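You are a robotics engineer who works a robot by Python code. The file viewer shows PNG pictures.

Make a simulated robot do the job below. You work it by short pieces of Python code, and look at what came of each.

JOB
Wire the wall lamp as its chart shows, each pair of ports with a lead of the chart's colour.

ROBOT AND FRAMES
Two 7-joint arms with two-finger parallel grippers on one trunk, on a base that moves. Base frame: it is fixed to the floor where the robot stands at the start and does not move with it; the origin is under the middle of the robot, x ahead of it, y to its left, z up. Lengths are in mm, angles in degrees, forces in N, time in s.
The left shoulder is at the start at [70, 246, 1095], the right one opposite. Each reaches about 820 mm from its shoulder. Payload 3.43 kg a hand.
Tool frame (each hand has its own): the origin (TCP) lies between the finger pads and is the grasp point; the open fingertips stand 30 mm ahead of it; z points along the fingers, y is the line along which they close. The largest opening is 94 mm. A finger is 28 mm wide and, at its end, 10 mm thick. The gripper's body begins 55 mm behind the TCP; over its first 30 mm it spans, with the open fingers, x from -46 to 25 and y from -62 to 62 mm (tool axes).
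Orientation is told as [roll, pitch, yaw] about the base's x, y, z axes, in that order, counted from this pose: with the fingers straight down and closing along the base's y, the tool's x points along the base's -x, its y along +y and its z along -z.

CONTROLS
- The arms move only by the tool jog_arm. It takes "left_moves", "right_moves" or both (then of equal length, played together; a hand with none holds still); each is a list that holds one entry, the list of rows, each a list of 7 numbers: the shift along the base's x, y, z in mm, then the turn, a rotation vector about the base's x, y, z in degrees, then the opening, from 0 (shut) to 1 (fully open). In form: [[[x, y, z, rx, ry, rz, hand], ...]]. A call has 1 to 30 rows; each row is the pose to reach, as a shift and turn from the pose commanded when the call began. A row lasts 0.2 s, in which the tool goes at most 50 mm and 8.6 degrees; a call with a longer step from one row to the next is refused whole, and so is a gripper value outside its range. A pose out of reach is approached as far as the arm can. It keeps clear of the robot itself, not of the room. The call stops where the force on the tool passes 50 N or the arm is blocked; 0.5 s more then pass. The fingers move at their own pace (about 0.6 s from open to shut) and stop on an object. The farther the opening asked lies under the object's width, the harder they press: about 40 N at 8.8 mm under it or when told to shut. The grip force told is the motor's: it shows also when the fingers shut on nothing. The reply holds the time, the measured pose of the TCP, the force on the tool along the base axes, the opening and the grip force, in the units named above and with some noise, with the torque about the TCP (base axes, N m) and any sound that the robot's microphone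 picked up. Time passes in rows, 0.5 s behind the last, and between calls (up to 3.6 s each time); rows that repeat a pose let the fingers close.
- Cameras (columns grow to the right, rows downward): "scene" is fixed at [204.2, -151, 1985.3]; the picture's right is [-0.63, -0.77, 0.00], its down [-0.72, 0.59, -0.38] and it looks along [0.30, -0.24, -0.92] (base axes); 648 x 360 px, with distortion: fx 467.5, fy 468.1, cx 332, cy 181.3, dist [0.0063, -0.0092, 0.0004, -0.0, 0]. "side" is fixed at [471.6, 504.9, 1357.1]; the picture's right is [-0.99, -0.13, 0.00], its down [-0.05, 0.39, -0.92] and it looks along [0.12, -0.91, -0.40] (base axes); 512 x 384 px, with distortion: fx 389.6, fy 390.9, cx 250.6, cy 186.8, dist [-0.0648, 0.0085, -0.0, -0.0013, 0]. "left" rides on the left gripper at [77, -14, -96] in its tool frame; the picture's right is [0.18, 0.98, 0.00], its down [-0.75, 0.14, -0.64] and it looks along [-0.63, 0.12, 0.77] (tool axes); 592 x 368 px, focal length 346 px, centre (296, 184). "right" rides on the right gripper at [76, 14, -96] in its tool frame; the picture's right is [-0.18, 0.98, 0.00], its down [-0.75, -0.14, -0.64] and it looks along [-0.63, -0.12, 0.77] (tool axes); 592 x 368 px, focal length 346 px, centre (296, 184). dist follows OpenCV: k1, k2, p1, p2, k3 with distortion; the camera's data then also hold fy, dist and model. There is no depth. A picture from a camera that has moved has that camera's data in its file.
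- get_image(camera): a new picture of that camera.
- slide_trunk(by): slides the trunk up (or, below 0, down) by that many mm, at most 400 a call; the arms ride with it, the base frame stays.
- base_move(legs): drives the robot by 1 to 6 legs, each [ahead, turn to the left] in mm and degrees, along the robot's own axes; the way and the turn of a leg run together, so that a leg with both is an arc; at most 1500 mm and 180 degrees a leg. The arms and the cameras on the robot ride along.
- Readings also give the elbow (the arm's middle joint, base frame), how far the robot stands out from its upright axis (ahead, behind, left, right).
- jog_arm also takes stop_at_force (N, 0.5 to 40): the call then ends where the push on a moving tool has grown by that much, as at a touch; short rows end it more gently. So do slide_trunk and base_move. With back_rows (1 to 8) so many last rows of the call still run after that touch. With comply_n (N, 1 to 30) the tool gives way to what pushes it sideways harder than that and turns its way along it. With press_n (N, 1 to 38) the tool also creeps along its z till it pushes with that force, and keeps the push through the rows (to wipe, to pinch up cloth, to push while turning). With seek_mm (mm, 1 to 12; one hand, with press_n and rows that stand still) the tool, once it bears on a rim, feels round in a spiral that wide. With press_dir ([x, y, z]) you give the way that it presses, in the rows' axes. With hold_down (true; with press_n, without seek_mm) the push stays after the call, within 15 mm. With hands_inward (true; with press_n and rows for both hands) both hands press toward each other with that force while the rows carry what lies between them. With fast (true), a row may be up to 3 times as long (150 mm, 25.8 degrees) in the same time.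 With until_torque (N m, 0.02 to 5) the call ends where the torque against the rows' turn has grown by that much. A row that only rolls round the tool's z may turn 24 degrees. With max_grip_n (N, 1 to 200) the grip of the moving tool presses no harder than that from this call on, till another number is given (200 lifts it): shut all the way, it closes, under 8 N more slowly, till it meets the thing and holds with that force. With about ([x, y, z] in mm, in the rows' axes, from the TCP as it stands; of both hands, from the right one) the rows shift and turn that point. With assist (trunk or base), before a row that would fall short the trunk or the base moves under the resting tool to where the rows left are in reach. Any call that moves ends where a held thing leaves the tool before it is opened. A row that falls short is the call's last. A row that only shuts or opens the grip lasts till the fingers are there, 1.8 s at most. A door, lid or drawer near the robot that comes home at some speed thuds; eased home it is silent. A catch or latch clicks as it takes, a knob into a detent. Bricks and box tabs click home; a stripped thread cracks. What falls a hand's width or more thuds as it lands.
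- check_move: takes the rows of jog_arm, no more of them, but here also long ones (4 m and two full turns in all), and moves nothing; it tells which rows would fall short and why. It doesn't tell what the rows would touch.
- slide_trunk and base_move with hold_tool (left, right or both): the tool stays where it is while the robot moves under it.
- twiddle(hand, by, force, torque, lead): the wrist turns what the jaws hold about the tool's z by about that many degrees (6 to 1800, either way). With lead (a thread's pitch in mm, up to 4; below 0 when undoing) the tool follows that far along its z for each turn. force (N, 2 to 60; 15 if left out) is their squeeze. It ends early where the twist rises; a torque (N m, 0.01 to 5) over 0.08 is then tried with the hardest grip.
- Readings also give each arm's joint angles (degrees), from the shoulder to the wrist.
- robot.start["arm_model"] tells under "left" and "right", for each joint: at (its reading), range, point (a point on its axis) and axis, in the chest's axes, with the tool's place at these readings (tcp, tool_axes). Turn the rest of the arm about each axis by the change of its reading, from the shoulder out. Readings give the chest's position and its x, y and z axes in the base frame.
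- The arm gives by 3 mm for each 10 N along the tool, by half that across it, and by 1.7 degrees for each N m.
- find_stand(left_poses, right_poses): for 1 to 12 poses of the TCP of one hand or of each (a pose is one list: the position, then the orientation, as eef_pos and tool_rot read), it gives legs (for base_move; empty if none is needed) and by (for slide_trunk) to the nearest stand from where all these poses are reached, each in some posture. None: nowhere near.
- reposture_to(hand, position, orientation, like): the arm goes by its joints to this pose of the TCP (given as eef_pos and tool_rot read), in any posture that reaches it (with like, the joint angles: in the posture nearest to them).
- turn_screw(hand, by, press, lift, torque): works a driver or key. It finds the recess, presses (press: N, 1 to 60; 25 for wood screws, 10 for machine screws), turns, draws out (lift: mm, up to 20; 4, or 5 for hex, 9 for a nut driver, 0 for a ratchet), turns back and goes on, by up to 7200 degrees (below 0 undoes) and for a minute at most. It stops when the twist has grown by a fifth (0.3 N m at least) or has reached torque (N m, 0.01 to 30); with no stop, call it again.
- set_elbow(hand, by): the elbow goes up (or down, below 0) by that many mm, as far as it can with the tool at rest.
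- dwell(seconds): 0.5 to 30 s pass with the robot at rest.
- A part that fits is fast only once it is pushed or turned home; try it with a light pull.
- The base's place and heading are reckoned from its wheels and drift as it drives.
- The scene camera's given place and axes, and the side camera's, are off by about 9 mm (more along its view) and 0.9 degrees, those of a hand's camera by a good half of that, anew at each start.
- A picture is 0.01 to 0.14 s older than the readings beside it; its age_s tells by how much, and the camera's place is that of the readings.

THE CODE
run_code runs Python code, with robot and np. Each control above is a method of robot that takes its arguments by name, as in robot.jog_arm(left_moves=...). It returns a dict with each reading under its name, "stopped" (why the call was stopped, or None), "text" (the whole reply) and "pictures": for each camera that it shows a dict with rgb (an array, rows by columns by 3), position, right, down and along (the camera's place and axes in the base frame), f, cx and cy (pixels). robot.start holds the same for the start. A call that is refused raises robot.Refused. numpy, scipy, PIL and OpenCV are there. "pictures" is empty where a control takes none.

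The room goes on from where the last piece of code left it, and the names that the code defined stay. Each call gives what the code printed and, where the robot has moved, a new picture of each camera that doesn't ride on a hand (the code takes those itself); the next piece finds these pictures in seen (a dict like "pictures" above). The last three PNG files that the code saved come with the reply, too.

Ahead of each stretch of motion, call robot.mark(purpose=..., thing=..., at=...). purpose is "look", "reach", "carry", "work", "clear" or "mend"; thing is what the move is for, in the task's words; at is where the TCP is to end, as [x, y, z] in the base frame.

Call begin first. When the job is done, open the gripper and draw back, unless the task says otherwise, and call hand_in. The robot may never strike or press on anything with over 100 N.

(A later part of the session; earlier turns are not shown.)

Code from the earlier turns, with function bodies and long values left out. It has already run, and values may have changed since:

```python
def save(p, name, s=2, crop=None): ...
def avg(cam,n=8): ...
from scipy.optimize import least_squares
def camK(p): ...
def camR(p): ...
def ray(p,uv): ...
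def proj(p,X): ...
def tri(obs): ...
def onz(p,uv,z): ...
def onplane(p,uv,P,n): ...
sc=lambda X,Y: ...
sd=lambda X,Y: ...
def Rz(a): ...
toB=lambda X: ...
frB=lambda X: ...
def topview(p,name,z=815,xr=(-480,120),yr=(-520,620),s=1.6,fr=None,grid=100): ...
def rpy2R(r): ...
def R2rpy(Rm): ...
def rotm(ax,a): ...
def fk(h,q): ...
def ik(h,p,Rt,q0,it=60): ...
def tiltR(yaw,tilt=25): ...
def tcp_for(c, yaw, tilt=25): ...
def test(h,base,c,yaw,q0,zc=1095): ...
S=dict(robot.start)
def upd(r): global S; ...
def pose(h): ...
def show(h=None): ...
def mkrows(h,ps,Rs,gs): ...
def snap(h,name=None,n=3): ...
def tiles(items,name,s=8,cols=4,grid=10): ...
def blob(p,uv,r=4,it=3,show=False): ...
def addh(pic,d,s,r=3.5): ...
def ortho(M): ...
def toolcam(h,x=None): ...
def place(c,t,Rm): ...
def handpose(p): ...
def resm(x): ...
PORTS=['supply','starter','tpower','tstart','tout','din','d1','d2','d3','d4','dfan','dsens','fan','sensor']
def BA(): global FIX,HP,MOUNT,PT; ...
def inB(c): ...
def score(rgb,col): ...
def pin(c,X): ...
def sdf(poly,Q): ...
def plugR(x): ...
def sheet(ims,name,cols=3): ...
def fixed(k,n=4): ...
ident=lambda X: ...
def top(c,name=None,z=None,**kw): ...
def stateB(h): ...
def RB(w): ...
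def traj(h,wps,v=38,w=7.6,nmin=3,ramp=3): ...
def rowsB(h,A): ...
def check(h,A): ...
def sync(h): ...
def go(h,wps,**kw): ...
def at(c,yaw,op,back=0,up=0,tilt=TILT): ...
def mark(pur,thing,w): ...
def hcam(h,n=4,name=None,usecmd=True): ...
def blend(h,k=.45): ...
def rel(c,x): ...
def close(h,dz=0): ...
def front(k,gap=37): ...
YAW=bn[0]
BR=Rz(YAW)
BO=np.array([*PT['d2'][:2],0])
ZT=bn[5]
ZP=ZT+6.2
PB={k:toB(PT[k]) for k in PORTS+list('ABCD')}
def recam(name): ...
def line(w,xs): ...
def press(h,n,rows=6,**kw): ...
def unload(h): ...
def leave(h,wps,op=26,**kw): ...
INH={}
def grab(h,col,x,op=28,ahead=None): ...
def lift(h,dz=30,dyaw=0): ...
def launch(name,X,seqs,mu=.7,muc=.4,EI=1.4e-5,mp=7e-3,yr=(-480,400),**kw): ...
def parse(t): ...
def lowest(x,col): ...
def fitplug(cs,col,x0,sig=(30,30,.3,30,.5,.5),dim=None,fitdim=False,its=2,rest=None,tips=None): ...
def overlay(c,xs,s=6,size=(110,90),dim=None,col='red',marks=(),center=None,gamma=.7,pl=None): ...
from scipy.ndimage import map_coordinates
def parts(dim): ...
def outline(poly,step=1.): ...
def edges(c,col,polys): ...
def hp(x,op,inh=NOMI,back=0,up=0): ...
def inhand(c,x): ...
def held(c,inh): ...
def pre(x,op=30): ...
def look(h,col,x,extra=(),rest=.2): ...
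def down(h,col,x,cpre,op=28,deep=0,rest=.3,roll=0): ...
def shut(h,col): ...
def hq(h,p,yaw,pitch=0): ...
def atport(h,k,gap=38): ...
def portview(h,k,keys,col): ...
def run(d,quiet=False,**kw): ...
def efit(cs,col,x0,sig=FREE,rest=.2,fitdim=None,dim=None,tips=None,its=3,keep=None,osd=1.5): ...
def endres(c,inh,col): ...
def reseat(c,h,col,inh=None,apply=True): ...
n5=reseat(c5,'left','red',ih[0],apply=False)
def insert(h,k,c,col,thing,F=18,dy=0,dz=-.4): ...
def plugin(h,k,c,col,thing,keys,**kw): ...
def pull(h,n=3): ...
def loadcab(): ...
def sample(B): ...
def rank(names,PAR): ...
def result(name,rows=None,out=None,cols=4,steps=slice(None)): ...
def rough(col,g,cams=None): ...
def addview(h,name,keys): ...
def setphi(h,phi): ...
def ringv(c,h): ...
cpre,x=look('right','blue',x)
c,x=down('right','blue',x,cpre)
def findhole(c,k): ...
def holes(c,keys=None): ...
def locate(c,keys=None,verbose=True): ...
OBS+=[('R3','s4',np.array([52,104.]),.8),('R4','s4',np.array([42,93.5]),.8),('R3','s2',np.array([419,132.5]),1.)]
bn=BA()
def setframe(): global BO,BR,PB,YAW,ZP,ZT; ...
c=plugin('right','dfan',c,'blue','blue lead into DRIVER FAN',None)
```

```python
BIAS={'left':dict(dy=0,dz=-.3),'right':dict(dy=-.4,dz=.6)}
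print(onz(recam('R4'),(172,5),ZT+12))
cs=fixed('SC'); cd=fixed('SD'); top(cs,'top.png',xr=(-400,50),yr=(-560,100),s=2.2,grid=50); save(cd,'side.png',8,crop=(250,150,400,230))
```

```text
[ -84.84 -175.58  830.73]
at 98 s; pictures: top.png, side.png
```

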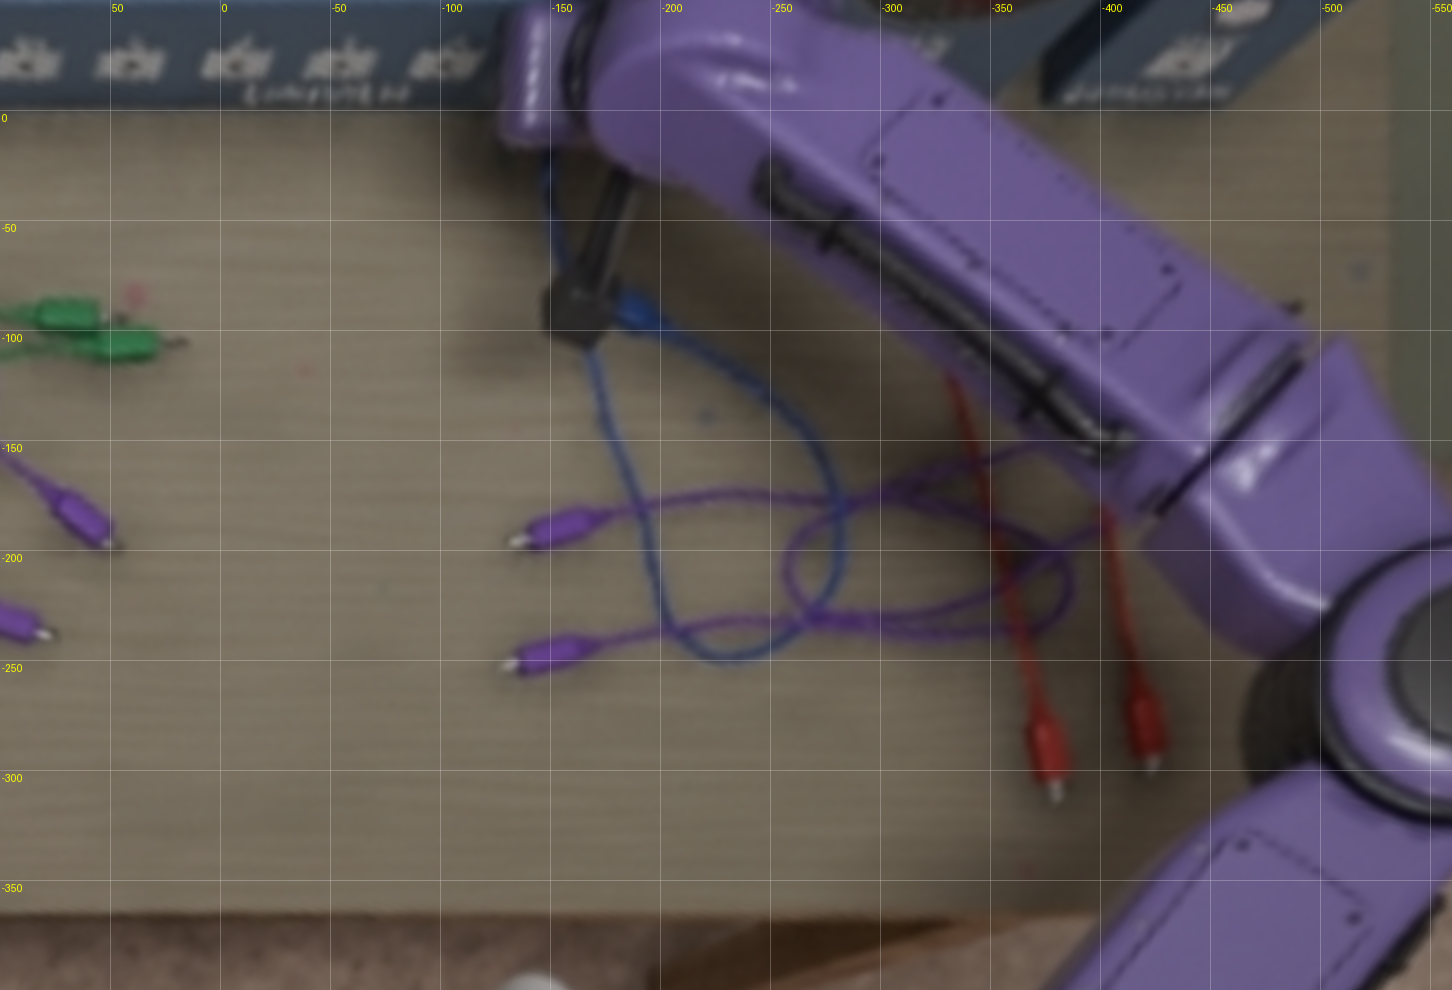

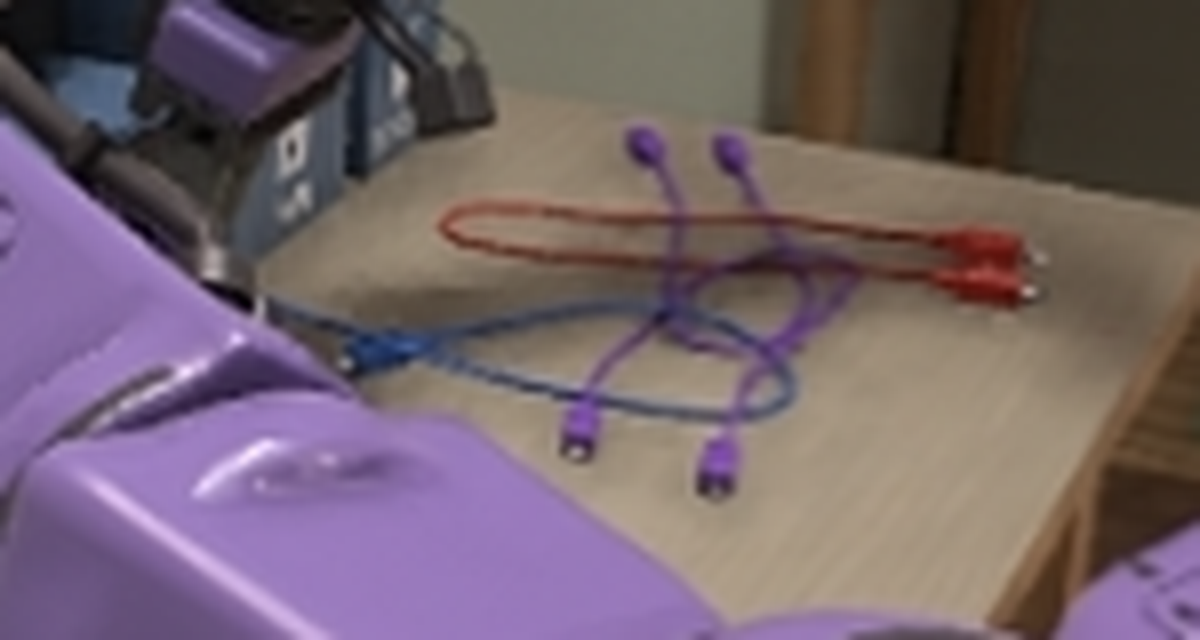

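```python
x=np.array([-90,-184,ZP,62,0,0]); unload('right')
A=leave('right',[pre(x)]); check('right',A)
mark('reach','blue lead, second plug',hp(x,28)); run({'right':A}); blend('right')
cpre,x=look('right','blue',x)
```

```text
13 every row is in reach
right err [-2.4 -0.7 -1.1] [-0.1  0.5  0.2]
right B [-103.  -204.5  906.1] rpyB [  0.4 -19.7  62. ] F(B) [ 0.3 -0.3  0.4] open 29.8 grip 0.0 q [97, 67, 80, 101, -55, -81, -7]
t 101.7 stopped None
plug [ -91.24 -180.72  824.86   62.33   -0.66   -0.06] rms 0.23 sd [0.23 0.32 0.46 0.31 1.69 1.62] n [121, 23]
at 102 s; pictures: scene, side, right.png, t.png
```

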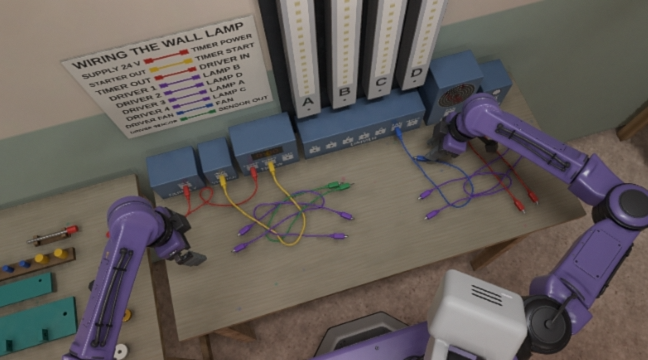

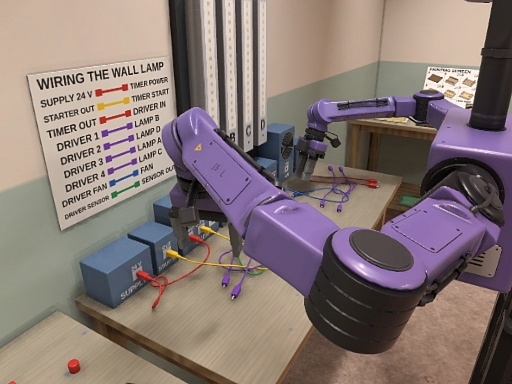

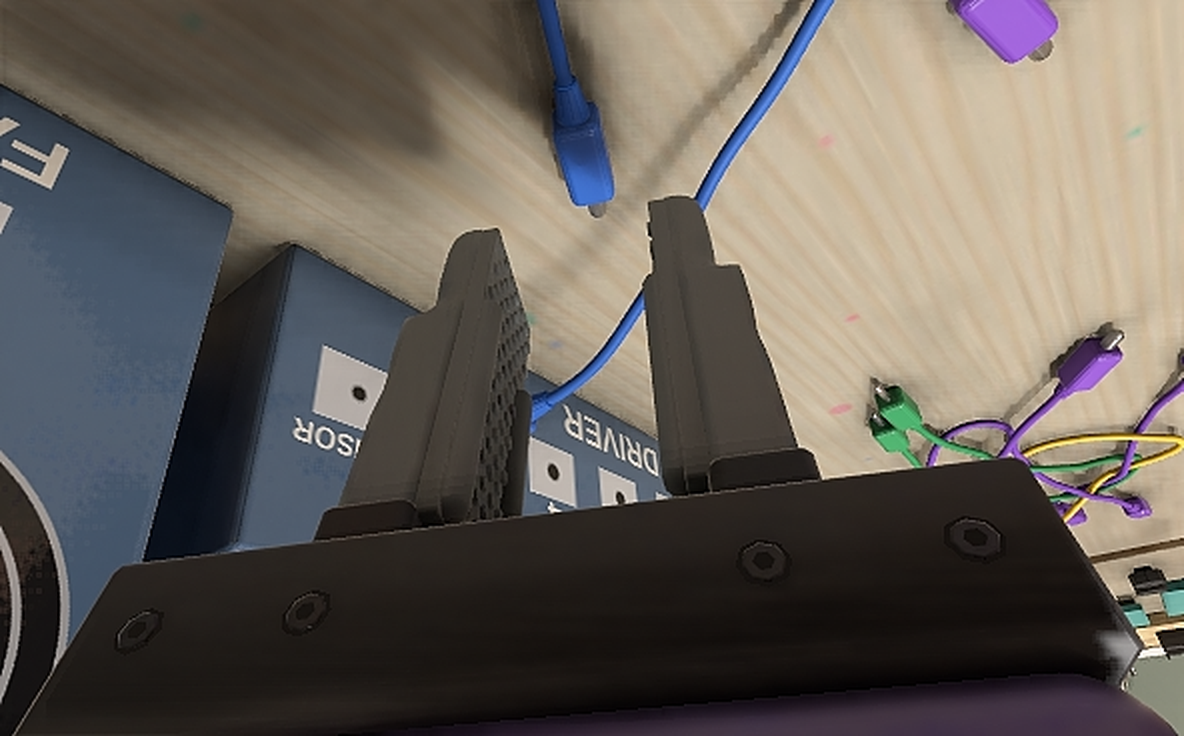

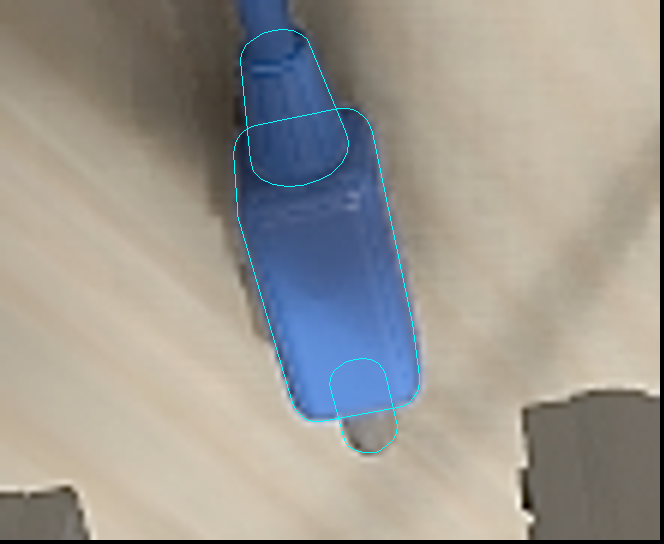

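```python
LOWI=np.array([-3.0,30.2,20.]); TALLI=np.array([-2.7,30.9,22.5])
NOMI=TALLI; x[4:]=0
c,x=down('right','blue',x,cpre,op=22)
if shut('right','blue'):
    tgt=atport('right','fan')
    A=traj('right',[hq('right',[-91,-190,850],55),hq('right',[-68,-275,868],12),tgt],v=24,w=7)
    mark('carry','blue lead',tgt); run({'right':A}); blend('right')
    reseat(hcam('right'),'right','blue',apply=False); addview('right','R5',None); c,d=portview('right','fan',None,'blue')
```

```text
plug [ -91.55 -181.28  824.85   62.72   -0.33    0.59] rms 0.36 sd [0.3  0.4  0.36 0.23 0.95 1.08] offs [0.23 0.83] | in hand [-3.55 32.05 22.54] side -1.3 skew 0.1 F [0.5, 0.0, 0.9] None
opening 11.6 39.7
right err [ 0.5  1.3 -2.3] [ 0.2 -0.1 -0.1]
right B [ -53.  -289.4  889.3] rpyB [  0.2 -22.6  -0.2] F(B) [ 0.6 -0.7 -0.4] open 11.9 grip 39.5 q [96, 68, 77, 98, -80, -74, 54]
t 107.4 stopped None
end residuals [ 1.29 -1.27] (8, 5) -> [-4.02 31.75 22.27]
  dsens [515.1 151.9] [ 0.   -0.56 -0.16]
  sensor [ 92.5 216.1] [0.   0.93 0.29]
tcp by ['dsens', 'sensor'] [ -54.08 -289.45  889.74] shift [-0.98  0.05  0.49] res [ 0.1  0.3 -0.1 -0.4]
plug [ -38.46 -289.4   861.53   -0.13    0.13    0.18] tip-hole [-15.46   1.18  -1.79]
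at 107 s; pictures: scene, side, g.png, right.png, t.png
```

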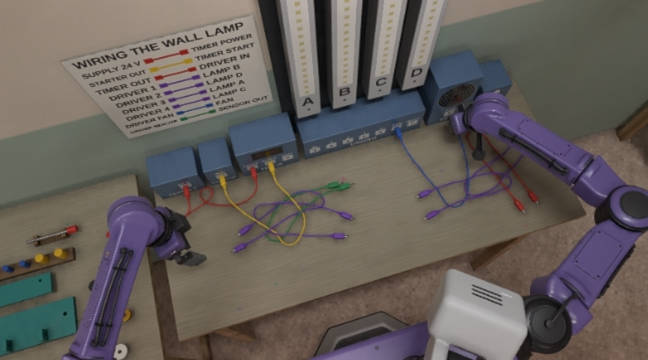

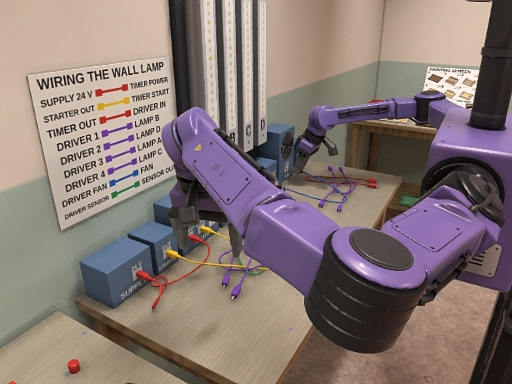

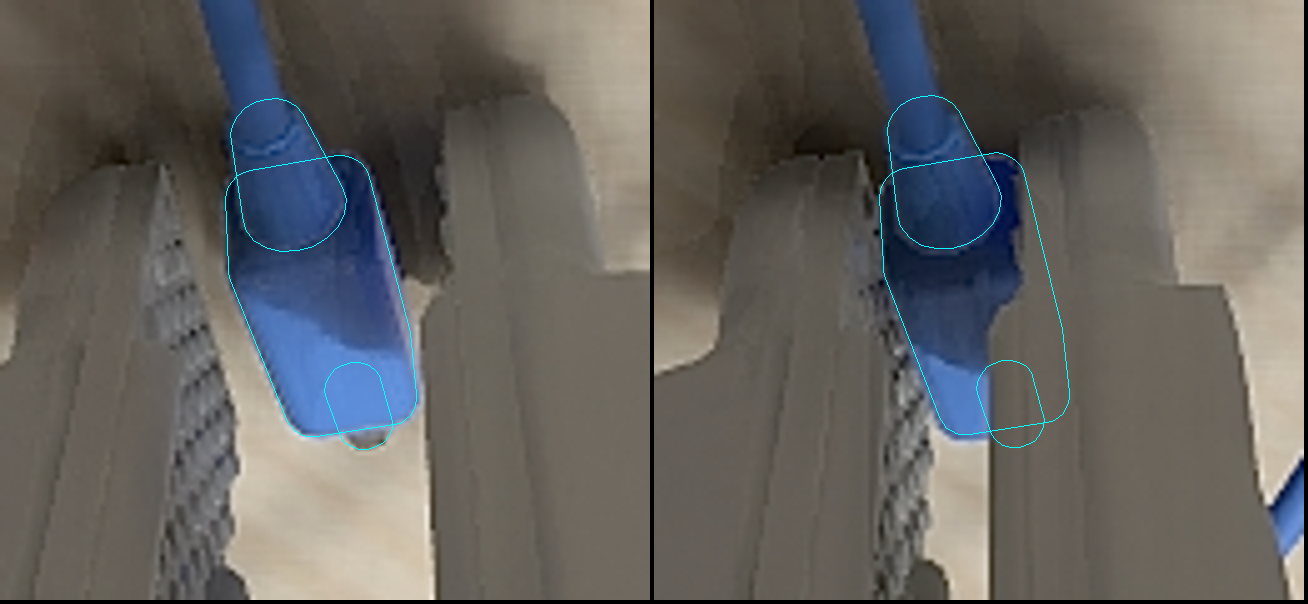

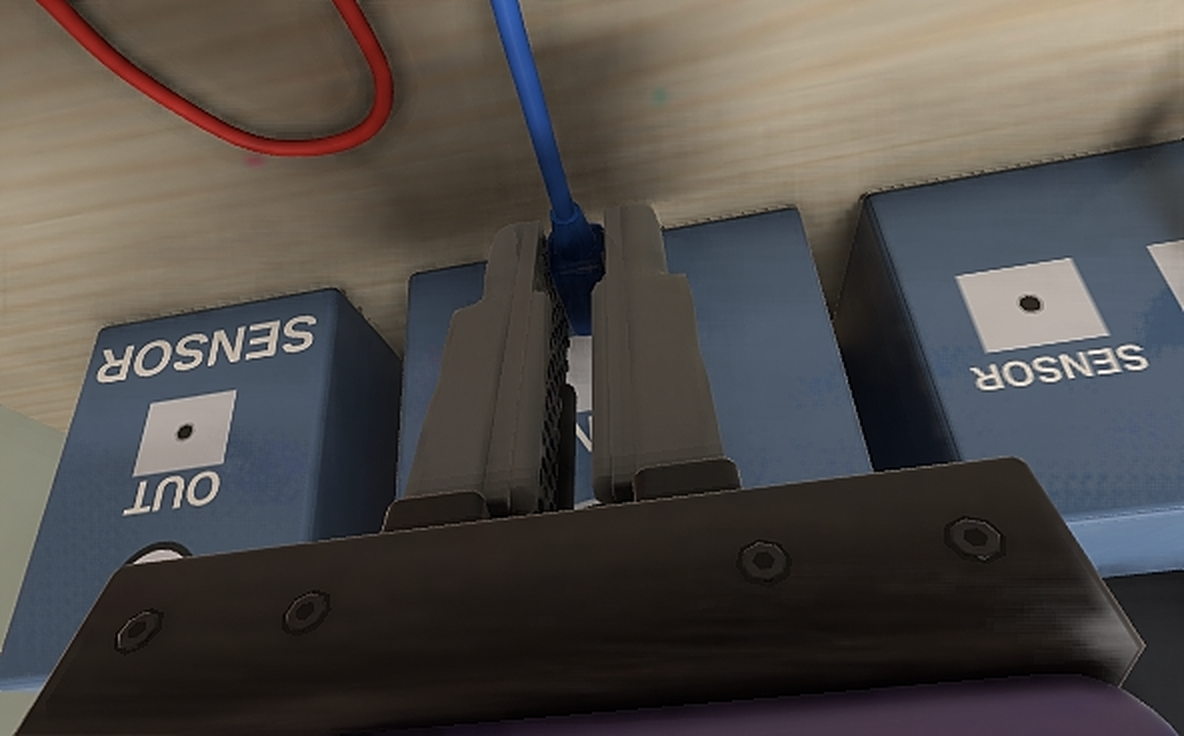

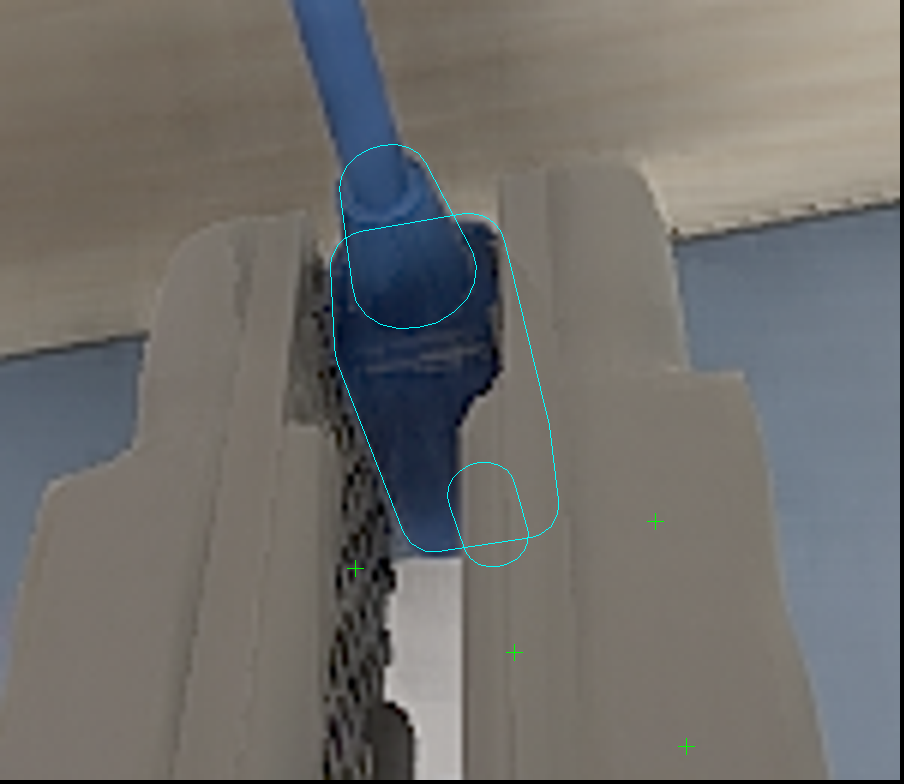

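```python
import io,contextlib
def reBA():
    global bn
    b=io.StringIO()
    with contextlib.redirect_stdout(b): bn=BA()
    print(b.getvalue().split('\n')[0],bn); setframe()
reBA(); print({k:PB[k].round(1).tolist() for k in('dsens','fan','sensor')})
reseat(hcam('right'),'right','blue'); c,d=portview('right','fan',None,'blue')
c=plugin('right','fan',c,'blue','blue lead into FAN',None,**BIAS['right'])
```

```text
cost 62.188524116136485 n 191 [ -22.99  796.47  863.29  834.45 1007.78  818.65]
{'dsens': [0.0, -183.7, 863.3], 'fan': [0.0, -290.8, 863.3], 'sensor': [0.0, -415.3, 863.3]}
end residuals [ 1.28 -1.26] (8, 5) -> [-4.02 31.75 22.29]
tcp by ['dsens', 'sensor'] [ -53.61 -289.21  889.4 ] shift [-0.24  0.21  0.15] res [ 0.1  0.2 -0.  -0.3]
plug [ -37.66 -289.17  861.65   -0.16    0.38    0.18] tip-hole [-14.66   1.57  -1.49]
right err [-9.1  0.6 -1.7] [0.1 0.8 0.3]
right B [ -29.  -291.3  891.2] rpyB [  0.  -21.4   0.4] F(B) [-7.4 -0.2  0.6] open 11.5 grip 39.8 q [97, 63, 76, 90, -76, -75, 50]
t 111.1 stopped stopped in row 14 (right hand): the force on the tool changed by as much as was asked; the commanded pose now lies on the row's line, as far along as the tool got
['heard: snap', "stopped in row 14 (right hand): the force on the tool changed by as much as was asked; the commanded pose now lies on the row's line, as far along as the tool got"]
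expected seat [ -30.4 -291.2  891.7]
tcp by ['dsens', 'sensor'] [ -28.77 -290.81  891.75] shift [0.08 0.43 0.51] res [0. 0. 0. 0.]
pull force [ 6.6  2.6 -2.5] X [ -29.2 -290.9  890.9]
tcp by ['dsens', 'sensor'] [ -29.38 -290.73  890.99] shift [-0.11 -0.06 -0.15] res [-0.  -0.1  0.   0.1]
at 112 s; pictures: scene, side, t.png, right.png
```

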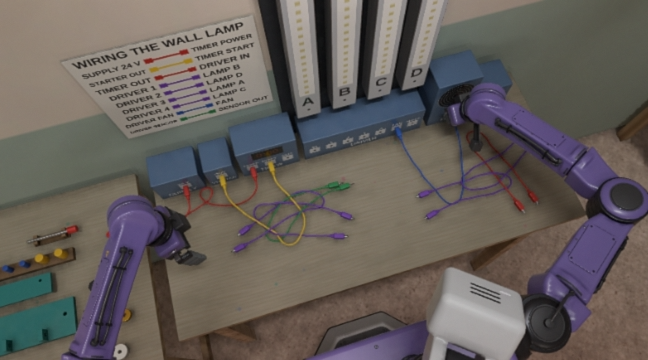

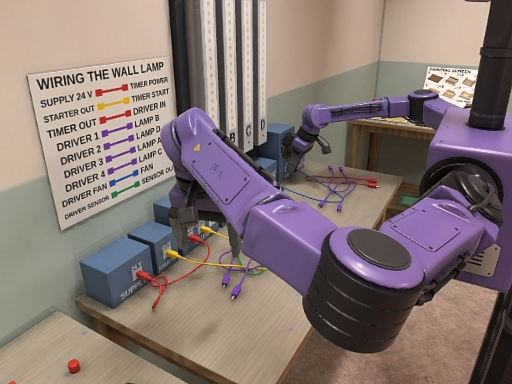

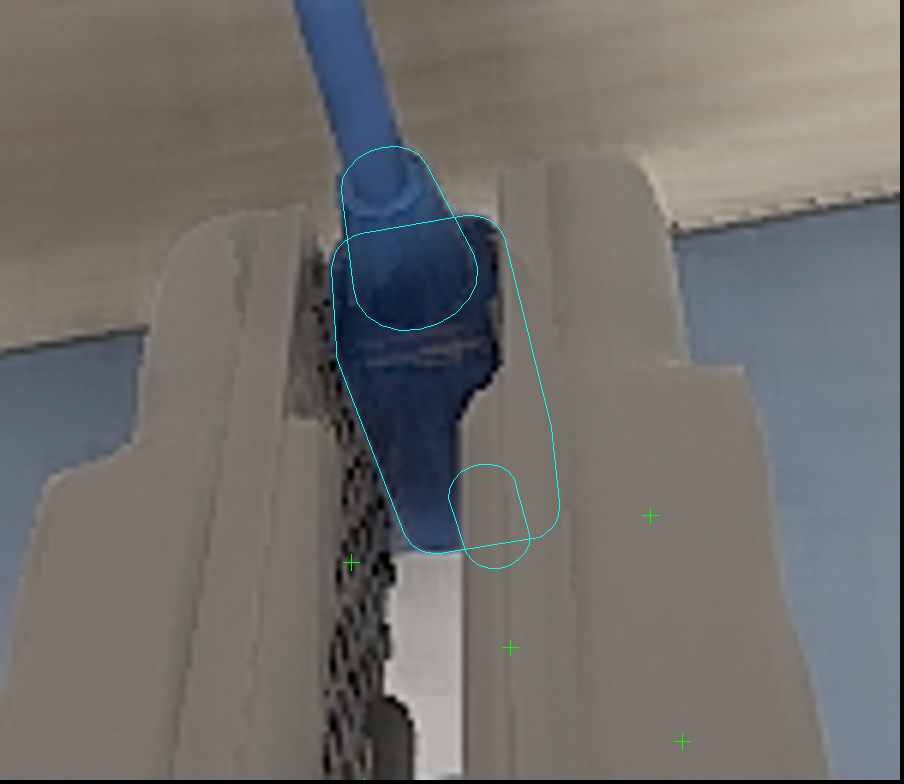

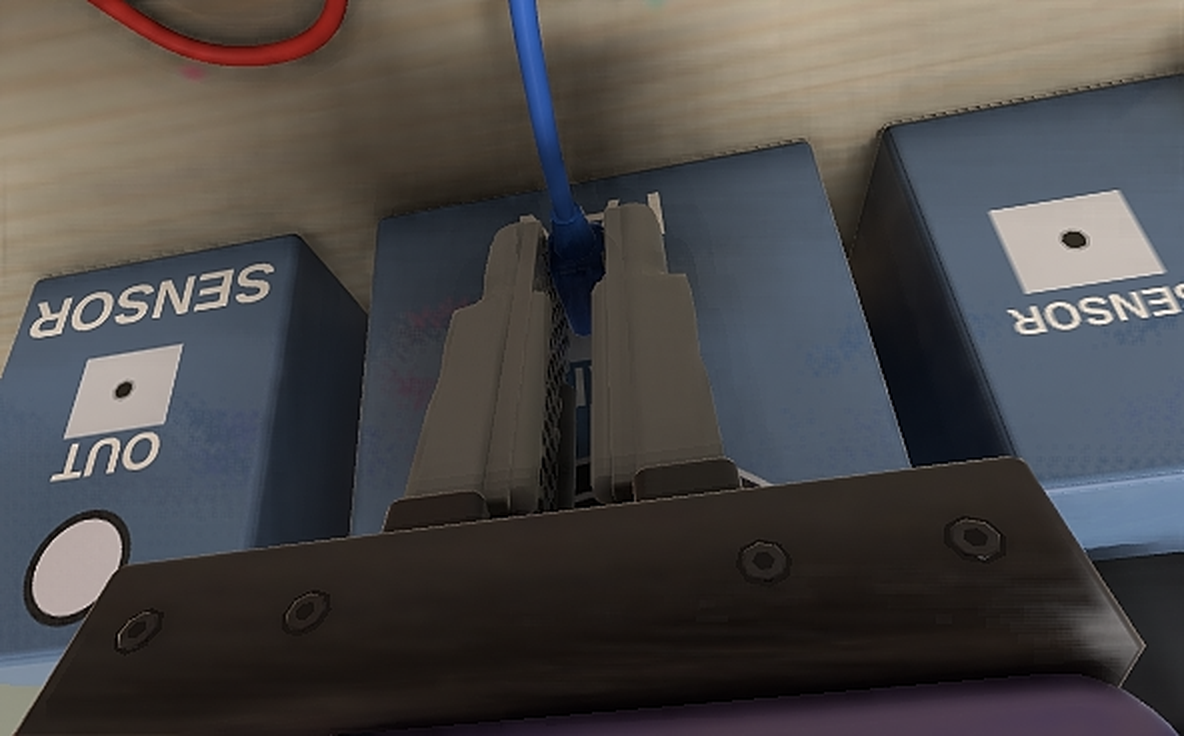

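```python
def pull(h,n=3):
    F=(np.array(S[h+'_contact_force'])@BR)[0]; w=stateB(h); dx=(F-n)/(2.3 if F>-11 else 1.75)
    r=run({h:line(w,w[0]+np.array([dx/2,dx,dx,dx,dx]))},quiet=True); print('pull force',(np.array(r[h+'_mean force'])@BR).round(1),'X',toB(r[h+'_eef_pos']).round(1)); return r
cs=fixed('SC',10); cd=fixed('SD',8); cl=hcam('left',8)
top(cs,'top.png',xr=(-300,20),yr=(-20,400),s=4,grid=20,z=ZT+8); top(cs,'top2.png',xr=(-340,20),yr=(-520,-100),s=4,grid=20,z=ZT+8); save(cl,'left.png',9,crop=(155,90,375,240))
```

```text
at 112 s; pictures: top.png, top2.png, left.png
```

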